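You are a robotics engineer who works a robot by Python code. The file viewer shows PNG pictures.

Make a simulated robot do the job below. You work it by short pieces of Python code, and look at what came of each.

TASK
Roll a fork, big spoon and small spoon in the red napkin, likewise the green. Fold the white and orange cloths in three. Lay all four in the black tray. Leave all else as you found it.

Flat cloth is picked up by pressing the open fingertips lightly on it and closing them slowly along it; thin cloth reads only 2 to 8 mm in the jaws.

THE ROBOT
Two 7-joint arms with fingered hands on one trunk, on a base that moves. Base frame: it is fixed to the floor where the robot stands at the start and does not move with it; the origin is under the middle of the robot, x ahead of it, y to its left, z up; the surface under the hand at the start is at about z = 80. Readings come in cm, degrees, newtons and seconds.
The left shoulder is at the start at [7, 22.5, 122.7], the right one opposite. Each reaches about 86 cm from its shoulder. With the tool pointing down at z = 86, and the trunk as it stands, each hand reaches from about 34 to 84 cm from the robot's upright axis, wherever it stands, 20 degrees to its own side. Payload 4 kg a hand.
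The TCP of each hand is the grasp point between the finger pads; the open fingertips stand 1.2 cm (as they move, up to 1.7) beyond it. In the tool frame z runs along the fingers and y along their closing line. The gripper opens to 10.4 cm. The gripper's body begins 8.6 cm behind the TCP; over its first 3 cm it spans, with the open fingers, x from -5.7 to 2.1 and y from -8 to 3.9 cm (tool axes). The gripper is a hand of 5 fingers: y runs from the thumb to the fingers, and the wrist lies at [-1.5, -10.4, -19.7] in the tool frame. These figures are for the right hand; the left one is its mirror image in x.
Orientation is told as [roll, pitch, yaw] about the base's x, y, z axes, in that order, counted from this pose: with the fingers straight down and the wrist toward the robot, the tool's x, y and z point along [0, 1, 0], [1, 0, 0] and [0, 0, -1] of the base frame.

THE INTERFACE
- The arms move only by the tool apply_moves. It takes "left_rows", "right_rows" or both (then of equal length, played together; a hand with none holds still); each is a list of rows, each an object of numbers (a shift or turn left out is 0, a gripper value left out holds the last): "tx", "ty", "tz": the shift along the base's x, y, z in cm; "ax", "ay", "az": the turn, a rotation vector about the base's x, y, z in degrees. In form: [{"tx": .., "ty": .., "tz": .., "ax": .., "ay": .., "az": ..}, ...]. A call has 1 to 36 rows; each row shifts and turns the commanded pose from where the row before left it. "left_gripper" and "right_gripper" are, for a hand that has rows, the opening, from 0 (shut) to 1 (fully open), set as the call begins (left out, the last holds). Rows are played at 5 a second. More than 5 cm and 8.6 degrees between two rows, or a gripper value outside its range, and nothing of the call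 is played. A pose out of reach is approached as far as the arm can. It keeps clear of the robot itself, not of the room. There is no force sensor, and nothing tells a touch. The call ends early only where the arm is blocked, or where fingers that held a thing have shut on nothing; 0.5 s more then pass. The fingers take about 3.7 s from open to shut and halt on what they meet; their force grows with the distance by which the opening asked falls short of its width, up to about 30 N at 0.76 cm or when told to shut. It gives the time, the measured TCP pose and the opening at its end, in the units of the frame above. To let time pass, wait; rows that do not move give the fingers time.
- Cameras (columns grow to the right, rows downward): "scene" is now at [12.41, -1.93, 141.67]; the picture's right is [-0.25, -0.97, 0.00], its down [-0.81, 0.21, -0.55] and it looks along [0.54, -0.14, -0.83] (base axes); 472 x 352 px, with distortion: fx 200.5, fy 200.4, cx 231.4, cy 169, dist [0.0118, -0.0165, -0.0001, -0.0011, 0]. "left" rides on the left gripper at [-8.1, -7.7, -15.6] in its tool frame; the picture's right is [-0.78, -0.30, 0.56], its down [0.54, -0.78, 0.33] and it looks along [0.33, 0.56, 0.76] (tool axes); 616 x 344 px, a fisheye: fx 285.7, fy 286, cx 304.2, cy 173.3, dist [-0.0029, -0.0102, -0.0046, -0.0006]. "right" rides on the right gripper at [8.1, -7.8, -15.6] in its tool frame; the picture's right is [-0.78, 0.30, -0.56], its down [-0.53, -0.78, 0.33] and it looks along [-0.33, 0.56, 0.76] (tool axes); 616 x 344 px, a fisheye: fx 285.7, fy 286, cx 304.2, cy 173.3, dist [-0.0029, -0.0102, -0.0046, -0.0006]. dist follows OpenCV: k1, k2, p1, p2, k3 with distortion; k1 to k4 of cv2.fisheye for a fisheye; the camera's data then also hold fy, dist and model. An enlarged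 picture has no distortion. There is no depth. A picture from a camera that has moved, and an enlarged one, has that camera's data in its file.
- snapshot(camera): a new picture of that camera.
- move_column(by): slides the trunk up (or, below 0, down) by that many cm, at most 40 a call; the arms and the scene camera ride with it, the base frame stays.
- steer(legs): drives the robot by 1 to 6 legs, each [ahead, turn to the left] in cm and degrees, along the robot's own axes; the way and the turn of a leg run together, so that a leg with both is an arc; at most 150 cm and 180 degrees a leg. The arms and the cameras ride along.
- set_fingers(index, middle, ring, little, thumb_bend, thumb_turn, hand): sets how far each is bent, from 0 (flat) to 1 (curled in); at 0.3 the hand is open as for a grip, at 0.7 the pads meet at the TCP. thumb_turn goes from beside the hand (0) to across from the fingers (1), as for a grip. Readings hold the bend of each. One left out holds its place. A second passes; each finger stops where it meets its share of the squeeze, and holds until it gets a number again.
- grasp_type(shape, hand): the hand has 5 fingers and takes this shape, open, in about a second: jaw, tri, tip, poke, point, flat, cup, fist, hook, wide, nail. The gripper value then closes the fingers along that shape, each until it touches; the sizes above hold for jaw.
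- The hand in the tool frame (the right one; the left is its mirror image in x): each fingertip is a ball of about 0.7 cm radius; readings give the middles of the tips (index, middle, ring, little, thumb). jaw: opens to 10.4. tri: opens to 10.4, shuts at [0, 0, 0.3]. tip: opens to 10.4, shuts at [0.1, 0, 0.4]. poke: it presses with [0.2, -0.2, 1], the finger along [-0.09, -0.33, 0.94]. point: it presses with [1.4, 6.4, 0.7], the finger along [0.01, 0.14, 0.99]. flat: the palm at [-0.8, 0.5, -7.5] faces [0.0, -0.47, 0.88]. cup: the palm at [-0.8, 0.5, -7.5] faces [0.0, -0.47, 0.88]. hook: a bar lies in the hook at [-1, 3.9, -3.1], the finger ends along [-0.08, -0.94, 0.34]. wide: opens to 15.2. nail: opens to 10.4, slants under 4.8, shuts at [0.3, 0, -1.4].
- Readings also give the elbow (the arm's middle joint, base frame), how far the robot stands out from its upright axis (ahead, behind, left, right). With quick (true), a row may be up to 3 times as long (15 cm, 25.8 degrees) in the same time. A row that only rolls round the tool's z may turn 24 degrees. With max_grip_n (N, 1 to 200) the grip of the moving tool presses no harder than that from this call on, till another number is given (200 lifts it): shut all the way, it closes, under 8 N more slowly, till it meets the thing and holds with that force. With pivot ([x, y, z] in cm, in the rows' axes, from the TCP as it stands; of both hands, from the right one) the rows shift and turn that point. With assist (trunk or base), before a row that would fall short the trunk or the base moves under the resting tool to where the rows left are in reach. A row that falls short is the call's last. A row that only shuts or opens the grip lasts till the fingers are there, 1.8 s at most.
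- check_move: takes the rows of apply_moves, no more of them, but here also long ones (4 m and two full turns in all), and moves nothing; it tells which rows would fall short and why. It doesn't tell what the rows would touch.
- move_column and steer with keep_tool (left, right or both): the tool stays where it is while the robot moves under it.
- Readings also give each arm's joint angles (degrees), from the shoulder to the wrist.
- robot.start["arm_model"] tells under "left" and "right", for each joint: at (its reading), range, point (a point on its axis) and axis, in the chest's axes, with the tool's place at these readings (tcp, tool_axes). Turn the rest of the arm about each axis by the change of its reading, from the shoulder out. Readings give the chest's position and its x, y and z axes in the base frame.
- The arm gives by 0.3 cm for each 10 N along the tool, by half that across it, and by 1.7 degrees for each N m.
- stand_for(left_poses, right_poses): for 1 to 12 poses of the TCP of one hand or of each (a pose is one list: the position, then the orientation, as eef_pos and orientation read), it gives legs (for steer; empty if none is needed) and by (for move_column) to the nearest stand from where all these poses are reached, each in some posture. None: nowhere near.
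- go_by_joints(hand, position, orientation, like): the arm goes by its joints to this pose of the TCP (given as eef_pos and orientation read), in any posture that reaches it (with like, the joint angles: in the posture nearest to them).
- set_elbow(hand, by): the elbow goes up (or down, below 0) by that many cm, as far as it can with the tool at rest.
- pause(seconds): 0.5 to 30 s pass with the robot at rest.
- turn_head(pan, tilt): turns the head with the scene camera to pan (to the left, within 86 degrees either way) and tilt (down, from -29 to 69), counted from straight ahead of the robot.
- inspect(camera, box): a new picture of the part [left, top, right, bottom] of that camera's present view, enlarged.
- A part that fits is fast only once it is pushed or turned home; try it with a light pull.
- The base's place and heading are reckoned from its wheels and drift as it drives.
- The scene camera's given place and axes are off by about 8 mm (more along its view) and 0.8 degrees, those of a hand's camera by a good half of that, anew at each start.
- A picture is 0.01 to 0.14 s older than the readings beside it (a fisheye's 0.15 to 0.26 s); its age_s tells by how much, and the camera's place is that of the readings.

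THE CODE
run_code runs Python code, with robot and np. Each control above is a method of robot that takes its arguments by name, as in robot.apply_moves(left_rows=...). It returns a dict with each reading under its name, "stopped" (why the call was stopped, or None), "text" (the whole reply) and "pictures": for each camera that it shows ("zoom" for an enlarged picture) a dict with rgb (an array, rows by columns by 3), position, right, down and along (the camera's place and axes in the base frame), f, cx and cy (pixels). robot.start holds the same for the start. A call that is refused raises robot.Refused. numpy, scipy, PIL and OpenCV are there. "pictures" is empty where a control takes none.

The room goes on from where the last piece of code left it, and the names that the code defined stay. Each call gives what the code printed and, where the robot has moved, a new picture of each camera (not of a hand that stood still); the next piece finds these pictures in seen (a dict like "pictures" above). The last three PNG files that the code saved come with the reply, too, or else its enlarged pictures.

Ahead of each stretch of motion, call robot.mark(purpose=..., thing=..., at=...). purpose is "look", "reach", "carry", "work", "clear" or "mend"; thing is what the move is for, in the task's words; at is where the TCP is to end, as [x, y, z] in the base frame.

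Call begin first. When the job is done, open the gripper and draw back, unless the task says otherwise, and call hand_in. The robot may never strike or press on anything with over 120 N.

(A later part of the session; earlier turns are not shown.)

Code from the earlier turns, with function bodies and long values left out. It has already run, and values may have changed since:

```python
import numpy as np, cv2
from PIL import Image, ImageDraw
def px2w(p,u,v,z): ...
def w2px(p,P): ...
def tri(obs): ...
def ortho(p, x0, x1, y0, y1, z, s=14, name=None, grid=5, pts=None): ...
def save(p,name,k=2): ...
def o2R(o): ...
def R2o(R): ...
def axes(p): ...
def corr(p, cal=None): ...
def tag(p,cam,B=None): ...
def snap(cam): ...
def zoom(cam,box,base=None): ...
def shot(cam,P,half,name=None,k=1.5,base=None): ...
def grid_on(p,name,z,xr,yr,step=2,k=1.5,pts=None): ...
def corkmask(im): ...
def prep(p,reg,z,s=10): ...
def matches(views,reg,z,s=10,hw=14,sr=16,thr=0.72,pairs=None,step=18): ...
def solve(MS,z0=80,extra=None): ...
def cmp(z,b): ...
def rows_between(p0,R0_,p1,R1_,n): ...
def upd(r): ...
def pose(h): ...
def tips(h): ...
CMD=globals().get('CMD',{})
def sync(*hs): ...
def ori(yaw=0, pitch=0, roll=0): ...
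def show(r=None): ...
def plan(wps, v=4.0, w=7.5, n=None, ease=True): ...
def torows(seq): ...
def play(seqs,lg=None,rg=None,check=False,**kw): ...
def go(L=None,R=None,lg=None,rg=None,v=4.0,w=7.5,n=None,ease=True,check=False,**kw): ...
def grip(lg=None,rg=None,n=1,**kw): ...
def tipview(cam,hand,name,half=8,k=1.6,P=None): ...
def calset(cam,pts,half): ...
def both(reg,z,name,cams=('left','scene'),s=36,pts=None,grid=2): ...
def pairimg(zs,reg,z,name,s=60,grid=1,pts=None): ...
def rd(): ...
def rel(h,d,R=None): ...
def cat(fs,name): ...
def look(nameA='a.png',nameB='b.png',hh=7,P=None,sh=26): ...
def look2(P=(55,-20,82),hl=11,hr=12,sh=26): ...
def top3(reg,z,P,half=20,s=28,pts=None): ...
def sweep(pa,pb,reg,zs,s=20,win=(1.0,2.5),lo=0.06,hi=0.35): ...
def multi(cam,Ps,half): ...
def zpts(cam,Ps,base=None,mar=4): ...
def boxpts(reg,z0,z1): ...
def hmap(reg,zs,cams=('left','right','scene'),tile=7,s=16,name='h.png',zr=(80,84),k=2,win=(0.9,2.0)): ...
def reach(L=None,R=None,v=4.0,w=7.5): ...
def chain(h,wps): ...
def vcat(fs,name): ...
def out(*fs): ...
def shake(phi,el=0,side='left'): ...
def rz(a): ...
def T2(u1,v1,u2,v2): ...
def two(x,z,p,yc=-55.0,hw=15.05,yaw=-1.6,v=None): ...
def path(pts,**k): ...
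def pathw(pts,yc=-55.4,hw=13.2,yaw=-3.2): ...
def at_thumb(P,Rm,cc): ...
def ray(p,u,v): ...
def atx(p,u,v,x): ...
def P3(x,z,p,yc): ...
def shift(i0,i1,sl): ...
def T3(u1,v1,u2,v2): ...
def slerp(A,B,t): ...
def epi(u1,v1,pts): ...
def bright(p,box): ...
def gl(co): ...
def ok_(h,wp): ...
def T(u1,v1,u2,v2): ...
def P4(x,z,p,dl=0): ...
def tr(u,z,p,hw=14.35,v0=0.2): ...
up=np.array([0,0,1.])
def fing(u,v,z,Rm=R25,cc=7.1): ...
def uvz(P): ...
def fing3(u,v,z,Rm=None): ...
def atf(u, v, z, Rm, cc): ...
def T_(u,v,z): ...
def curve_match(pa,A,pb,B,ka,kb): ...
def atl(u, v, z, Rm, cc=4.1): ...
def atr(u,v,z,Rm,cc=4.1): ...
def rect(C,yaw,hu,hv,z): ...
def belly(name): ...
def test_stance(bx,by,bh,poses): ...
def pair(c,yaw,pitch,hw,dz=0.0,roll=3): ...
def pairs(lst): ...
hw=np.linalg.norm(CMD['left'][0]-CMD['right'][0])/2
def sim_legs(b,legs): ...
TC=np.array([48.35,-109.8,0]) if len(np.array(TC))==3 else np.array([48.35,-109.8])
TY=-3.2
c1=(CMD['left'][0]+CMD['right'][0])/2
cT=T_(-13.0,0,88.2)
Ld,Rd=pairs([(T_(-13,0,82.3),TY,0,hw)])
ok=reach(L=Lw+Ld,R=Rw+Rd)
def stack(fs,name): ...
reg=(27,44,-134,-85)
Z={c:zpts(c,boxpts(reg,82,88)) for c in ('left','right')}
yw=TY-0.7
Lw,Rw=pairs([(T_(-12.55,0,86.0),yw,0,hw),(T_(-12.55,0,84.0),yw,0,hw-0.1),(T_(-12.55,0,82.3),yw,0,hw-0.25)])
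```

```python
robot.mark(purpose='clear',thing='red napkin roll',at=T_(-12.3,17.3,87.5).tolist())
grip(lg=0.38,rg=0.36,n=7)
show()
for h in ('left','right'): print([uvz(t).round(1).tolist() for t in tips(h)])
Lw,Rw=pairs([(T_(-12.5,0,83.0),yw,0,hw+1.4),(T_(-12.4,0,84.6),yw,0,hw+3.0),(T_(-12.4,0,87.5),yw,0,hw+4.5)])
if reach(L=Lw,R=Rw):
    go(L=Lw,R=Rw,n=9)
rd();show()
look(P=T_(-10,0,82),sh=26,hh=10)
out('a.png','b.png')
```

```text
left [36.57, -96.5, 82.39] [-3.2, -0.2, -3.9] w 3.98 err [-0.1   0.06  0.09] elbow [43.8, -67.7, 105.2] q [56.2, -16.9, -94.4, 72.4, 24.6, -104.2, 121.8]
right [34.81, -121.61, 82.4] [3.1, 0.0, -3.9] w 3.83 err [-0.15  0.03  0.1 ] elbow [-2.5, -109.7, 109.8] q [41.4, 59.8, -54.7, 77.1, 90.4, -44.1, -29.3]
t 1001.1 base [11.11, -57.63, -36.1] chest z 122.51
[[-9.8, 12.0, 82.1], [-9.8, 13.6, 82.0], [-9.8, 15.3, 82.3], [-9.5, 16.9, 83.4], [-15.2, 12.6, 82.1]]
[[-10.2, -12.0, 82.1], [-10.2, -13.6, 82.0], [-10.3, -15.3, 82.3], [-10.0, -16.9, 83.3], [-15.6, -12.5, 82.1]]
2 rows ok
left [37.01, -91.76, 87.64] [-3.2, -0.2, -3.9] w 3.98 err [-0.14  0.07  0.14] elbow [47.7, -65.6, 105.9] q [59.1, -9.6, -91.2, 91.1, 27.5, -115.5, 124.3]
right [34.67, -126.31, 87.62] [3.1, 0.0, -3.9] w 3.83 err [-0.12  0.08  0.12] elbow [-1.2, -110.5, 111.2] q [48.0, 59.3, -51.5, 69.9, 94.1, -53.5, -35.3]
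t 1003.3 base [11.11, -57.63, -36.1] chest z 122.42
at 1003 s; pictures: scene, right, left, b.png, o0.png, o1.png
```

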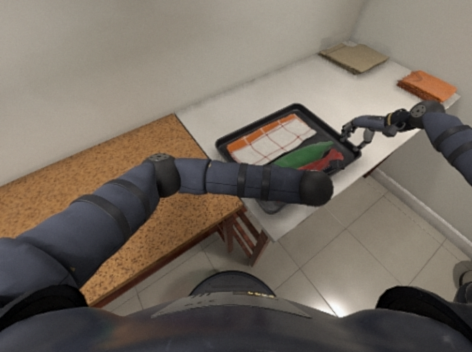

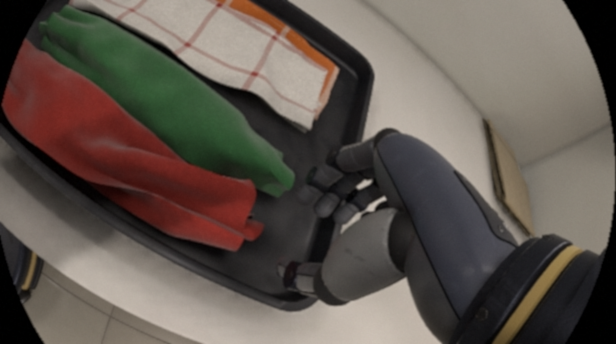

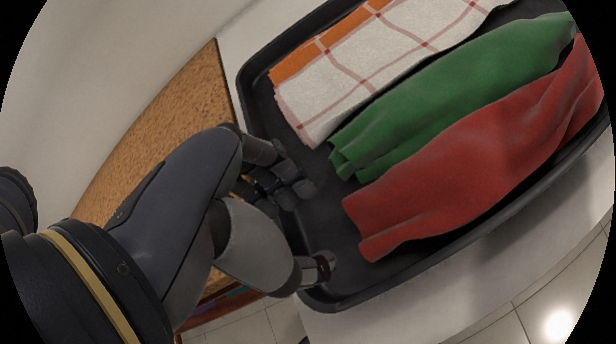

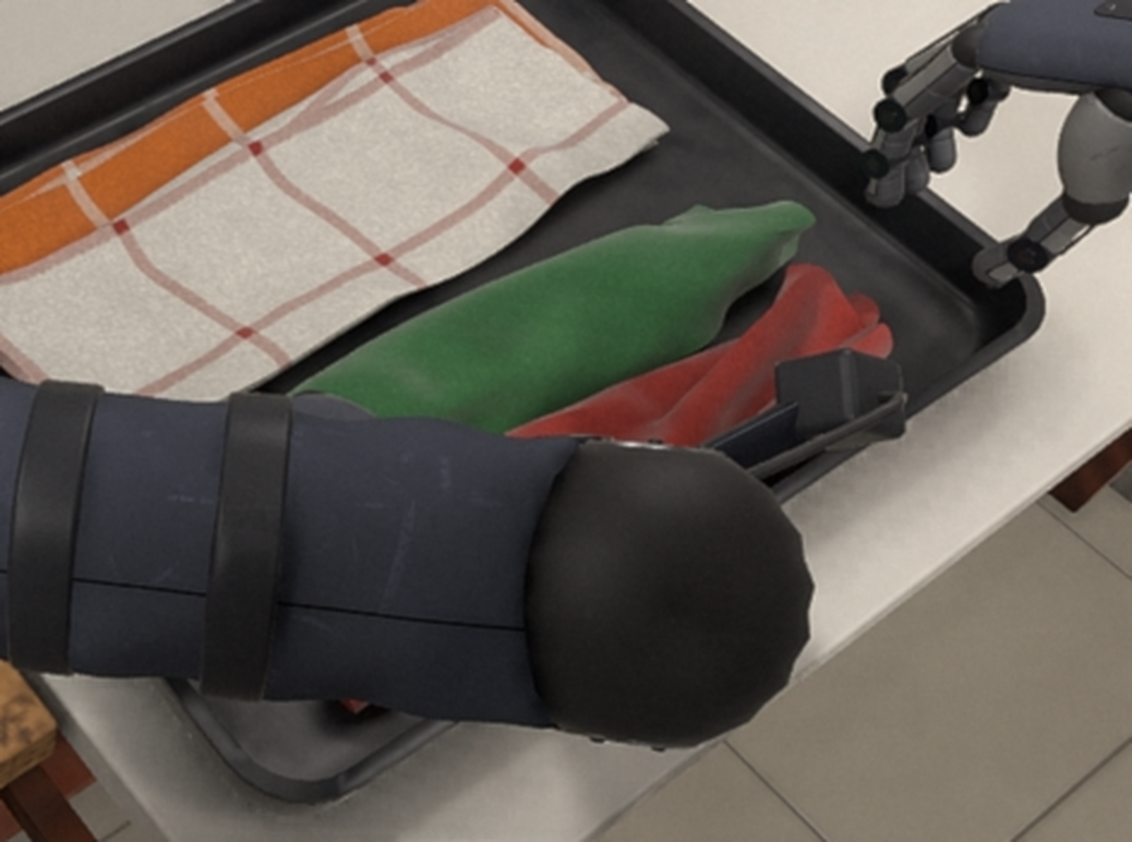

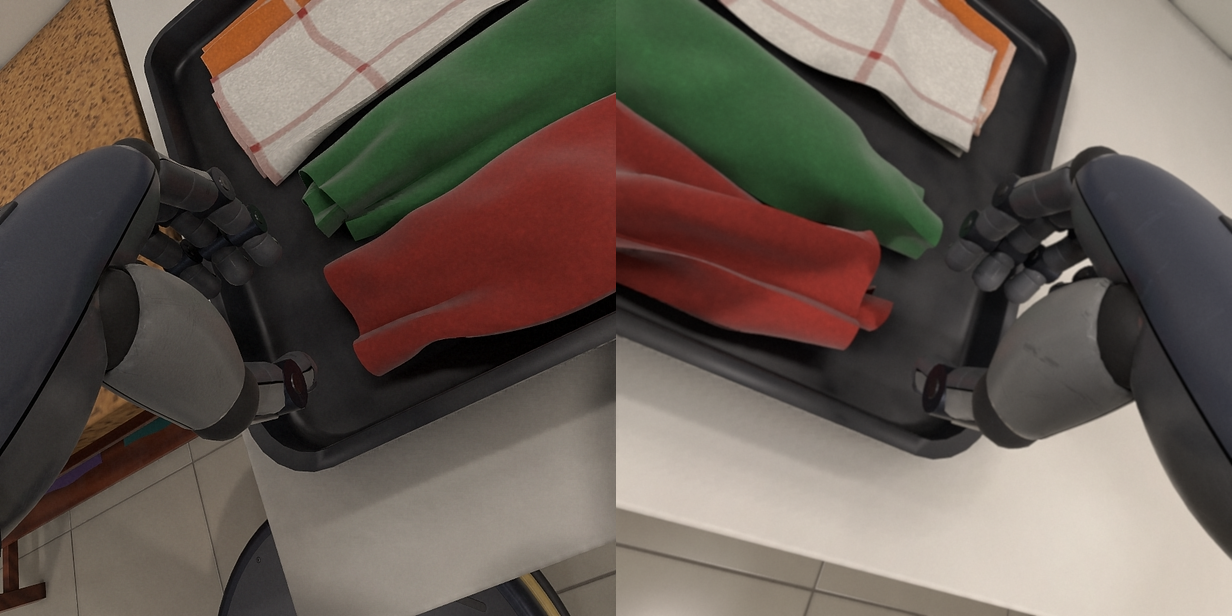

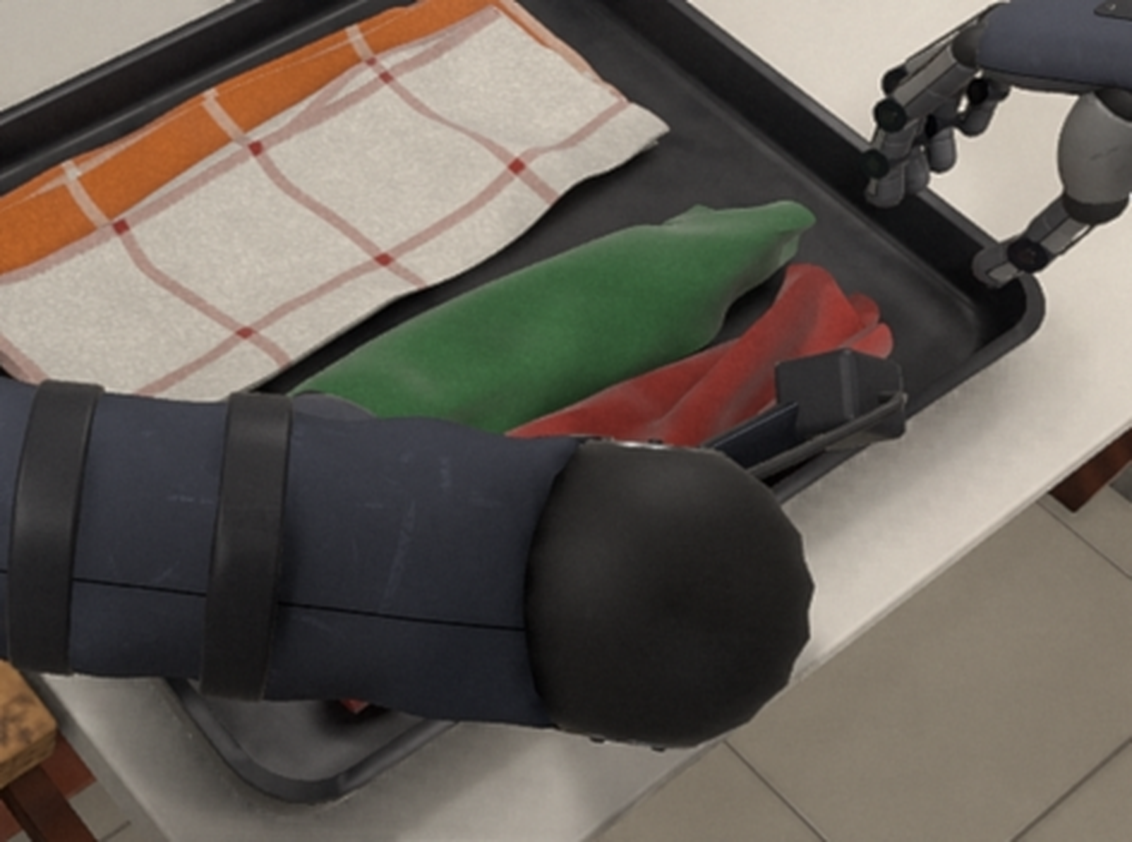

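```python
reg=(28,52,-131,-88)
Z={c:zpts(c,boxpts(reg,80,85)) for c in ('left','right')}
for c in Z: ortho(Z[c],*reg,82,s=24,name=f'm_{c}.png',grid=2)
stack(['m_left.png','m_right.png'],'a.png')
hmap((29,50,-128,-91),np.arange(80.2,86.1,0.2),cams=('left','right'),zr=(80,86),name='h.png')
a=shot('left',T_(-12,13,81.5),6);b=shot('right',T_(-12,-13,81.5),6);cat([Image.fromarray(a['rgb']),Image.fromarray(b['rgb'])],'b.png')
out('a.png','h.png','b.png')
```

```text
at 1003 s; pictures: o0.png, o1.png, o2.png
```

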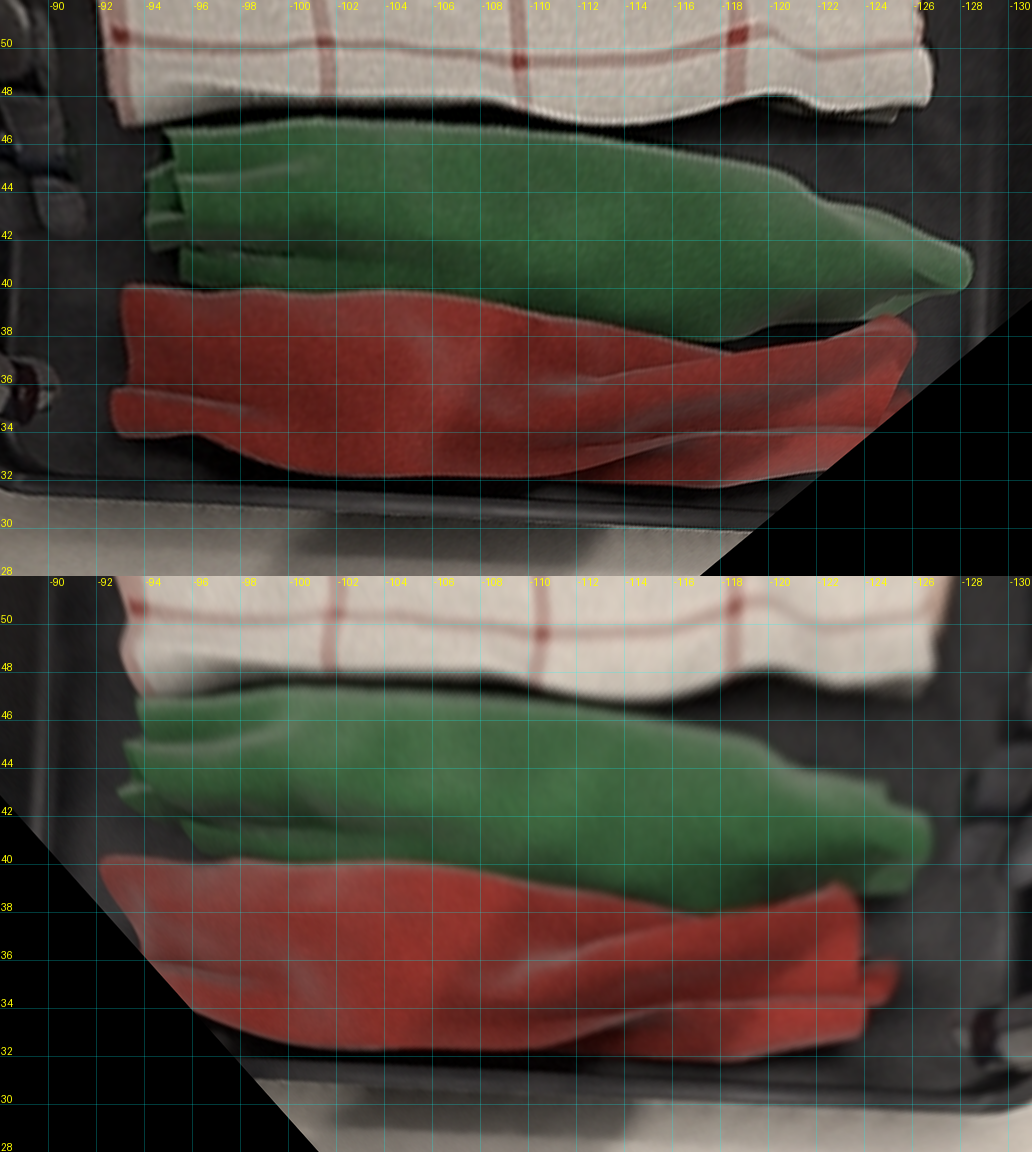

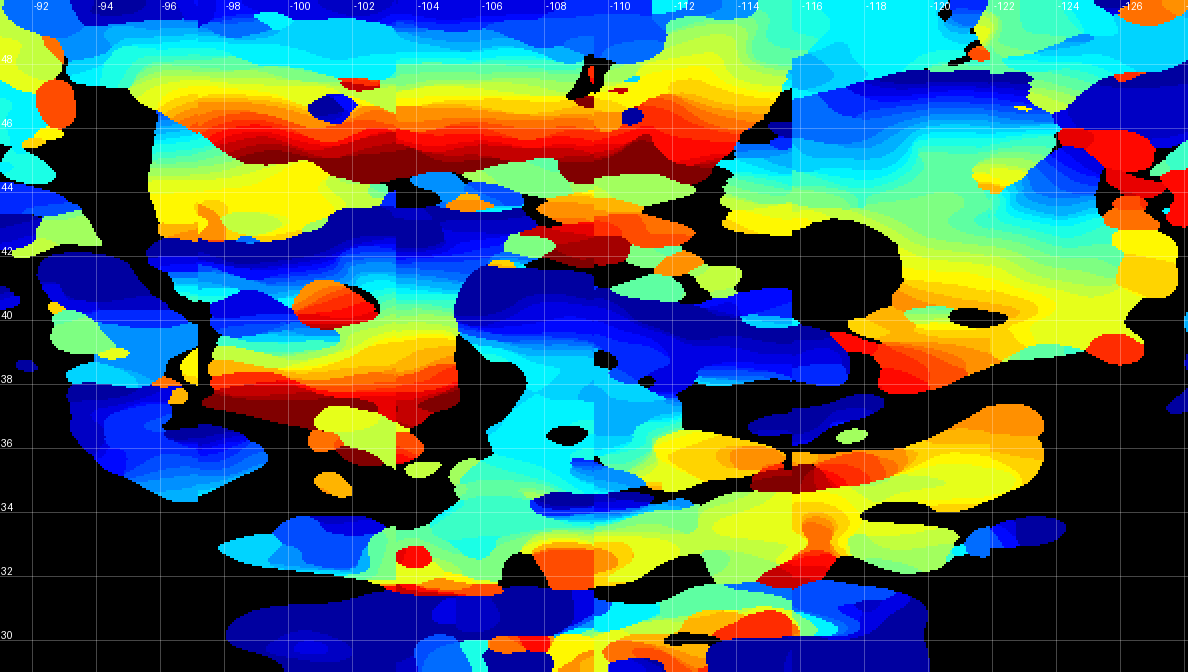

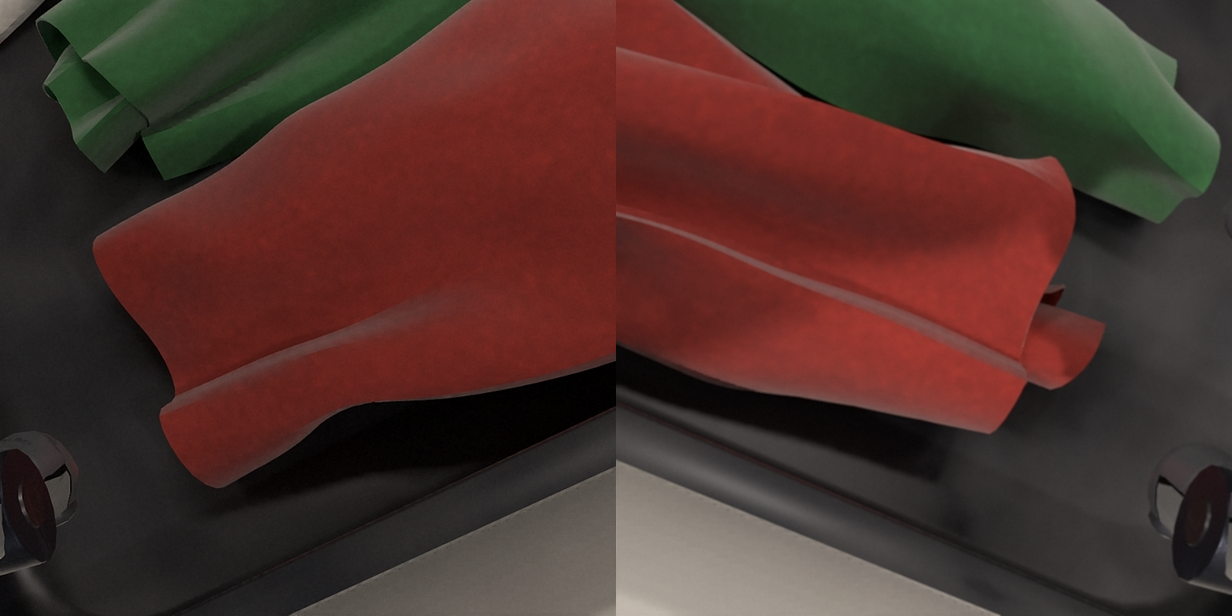

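```python
pl,Rl=pose('left');pr,Rr=pose('right')
EL=np.array([57.0,-66.0,99.0]);ER=np.array([16.0,-112.0,99.0])
RLe=ori(-30,0,0);RRe=ori(-36,0,0)
L=[(pl+np.array([2.5,5,6.0]),slerp(Rl,RLe,0.2)),(EL,RLe)]
R=[(pr+np.array([-3.5,0.5,6.0]),slerp(Rr,RRe,0.2)),(ER,RRe)]
if reach(L=L,R=R):
    robot.mark(purpose='clear',thing='black tray',at=EL.tolist())
    go(L=L,R=R,lg=1.0,rg=1.0,v=3.2,w=5)
rd();show()
reg=(26,72,-136,-84)
z=zpts('scene',boxpts(reg,80,84))
ortho(z,*reg,82,s=20,name='a.png',grid=5)
shot('scene',T_(0,0,81),27,'b.png',2.4)
out('a.png','b.png')
```

```text
10 rows ok
left [56.88, -65.97, 99.12] [-0.2, -0.2, -30.2] w 9.67 err [-0.12  0.03  0.12] elbow [60.4, -31.6, 126.5] q [105.4, 59.3, -116.2, 141.5, 46.4, -76.8, 96.3]
right [15.86, -111.89, 99.19] [-0.2, -0.4, -35.7] w 9.72 err [-0.14  0.11  0.19] elbow [-21.0, -100.1, 131.7] q [44.5, 114.5, -64.8, 136.5, 61.3, -34.4, 45.1]
t 1006.3 base [11.11, -57.63, -36.1] chest z 122.49
at 1010 s; pictures: scene, right, left, b.png, o0.png, o1.png
```

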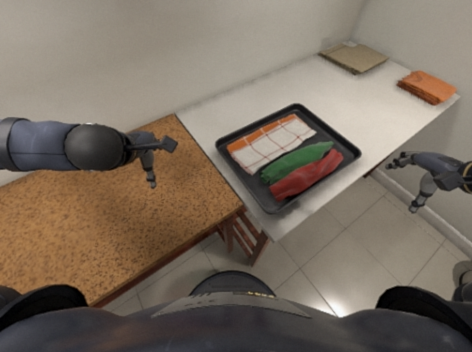

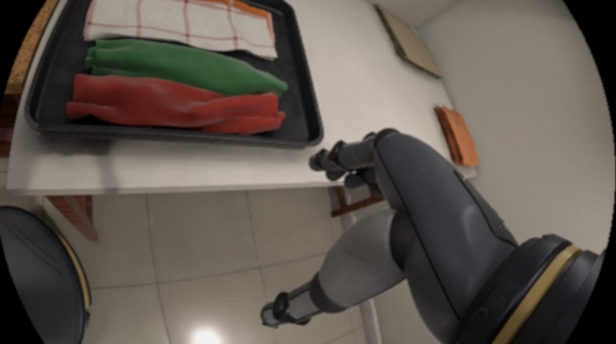

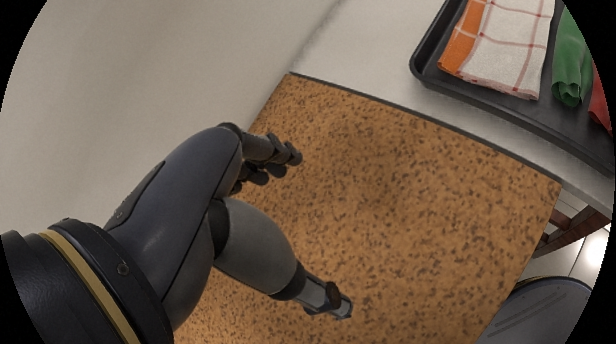

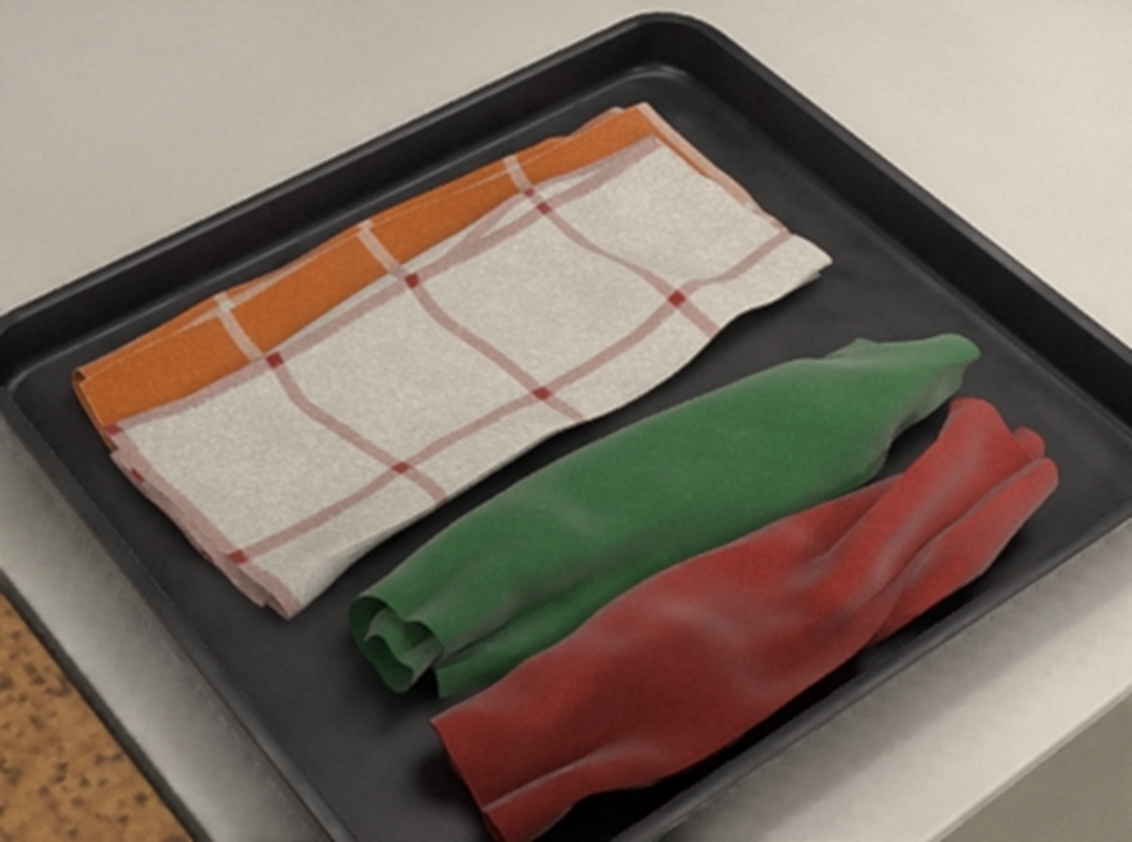

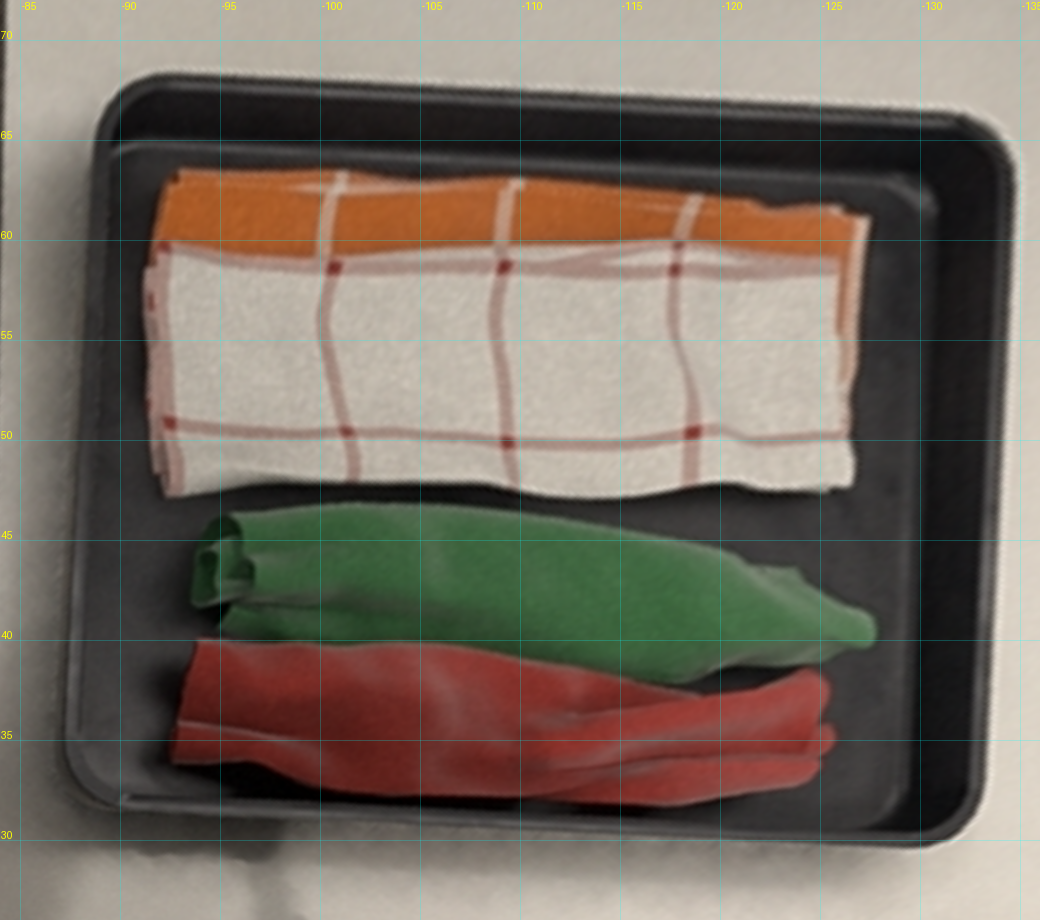

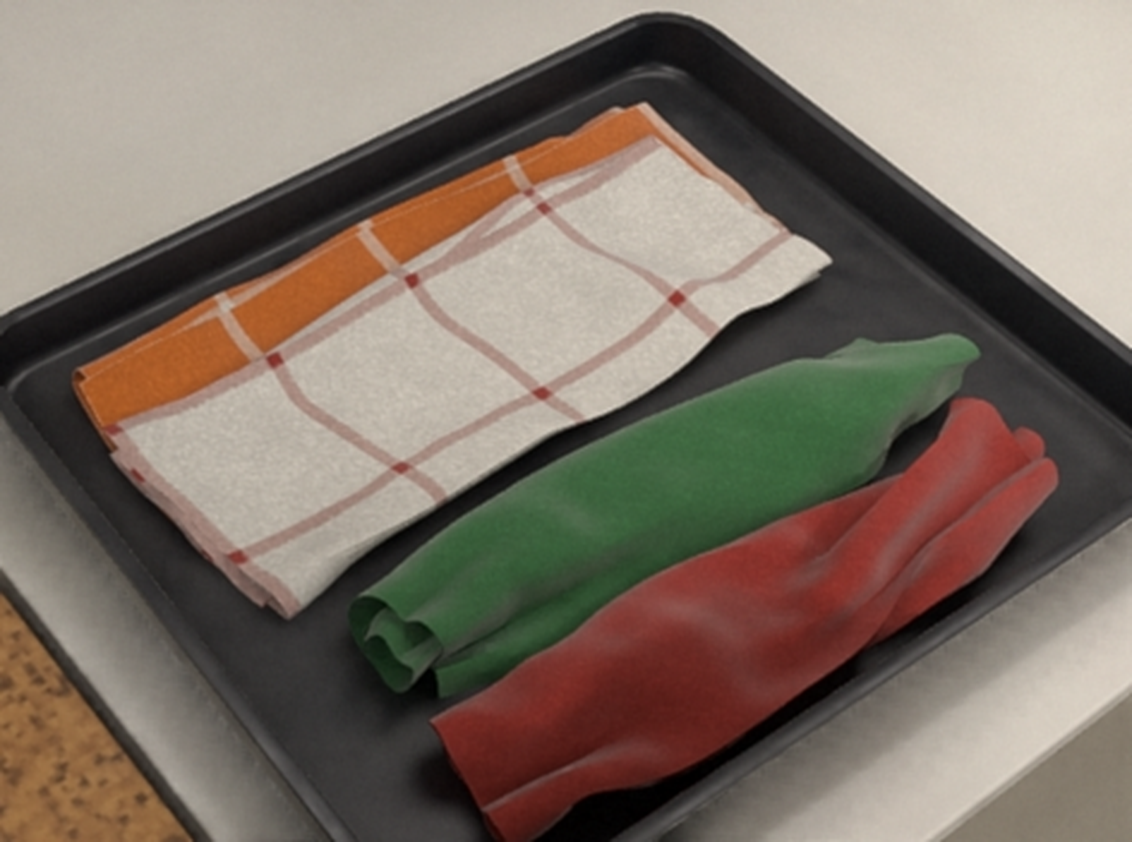

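```python
a=shot('right',T_(-12,6,82),11);b=shot('right',T_(-12,-7,82),11);cat([Image.fromarray(a['rgb']),Image.fromarray(b['rgb'])],'a.png')
a=shot('left',T_(-8,15,81.5),8);b=shot('left',T_(6,17,81.5),10);cat([Image.fromarray(a['rgb']),Image.fromarray(b['rgb'])],'b.png')
p=snap('scene');Image.fromarray(p['rgb']).resize((1180,880),Image.LANCZOS).save('c.png')
out('a.png','b.png','c.png')
```

```text
at 1017 s; pictures: o0.png, o1.png, o2.png
```

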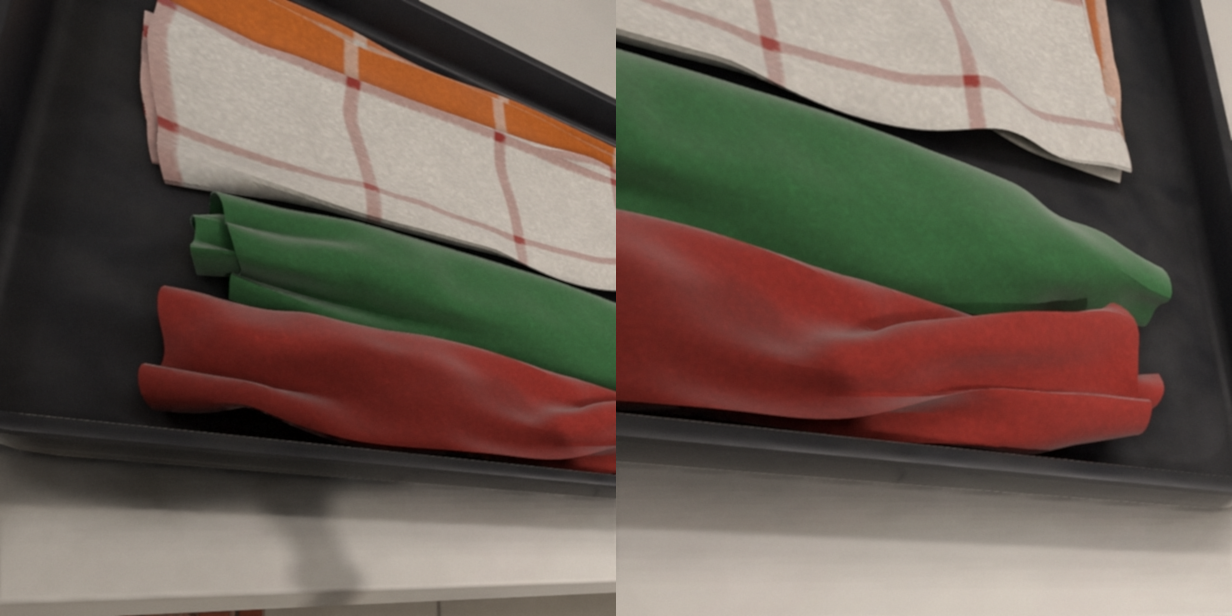

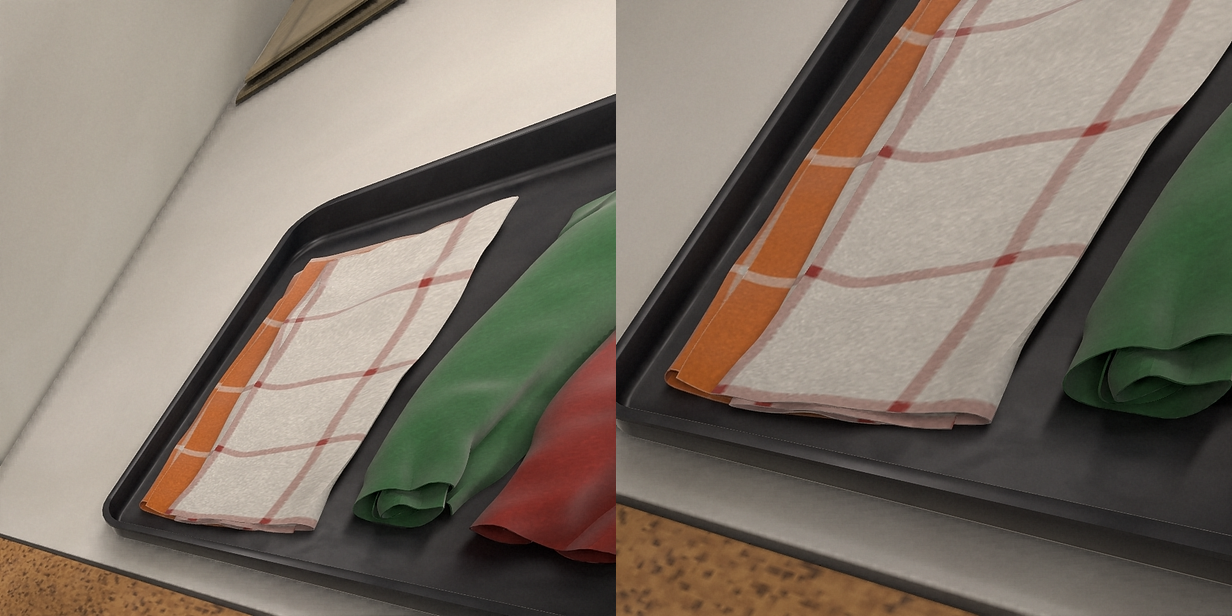

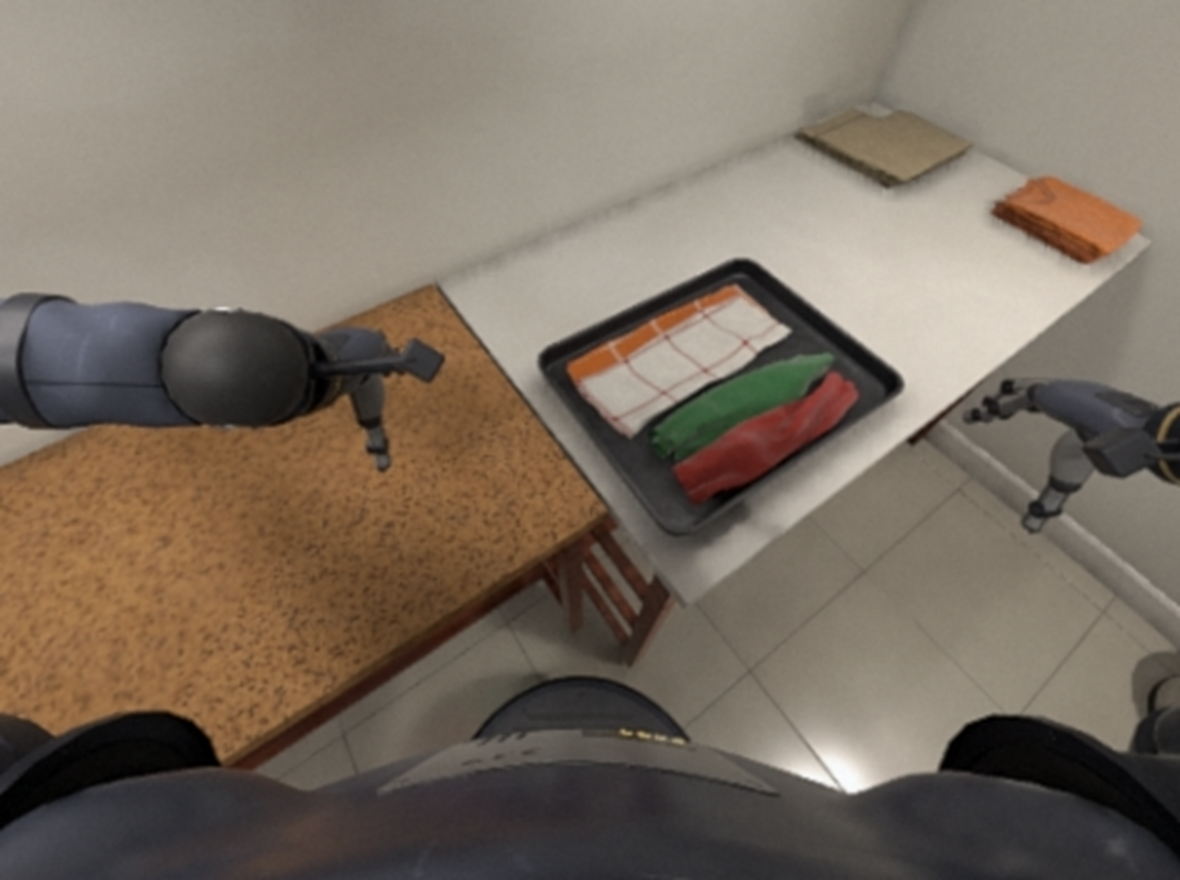

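Request:
hand_in()

```text
Handed in.
```

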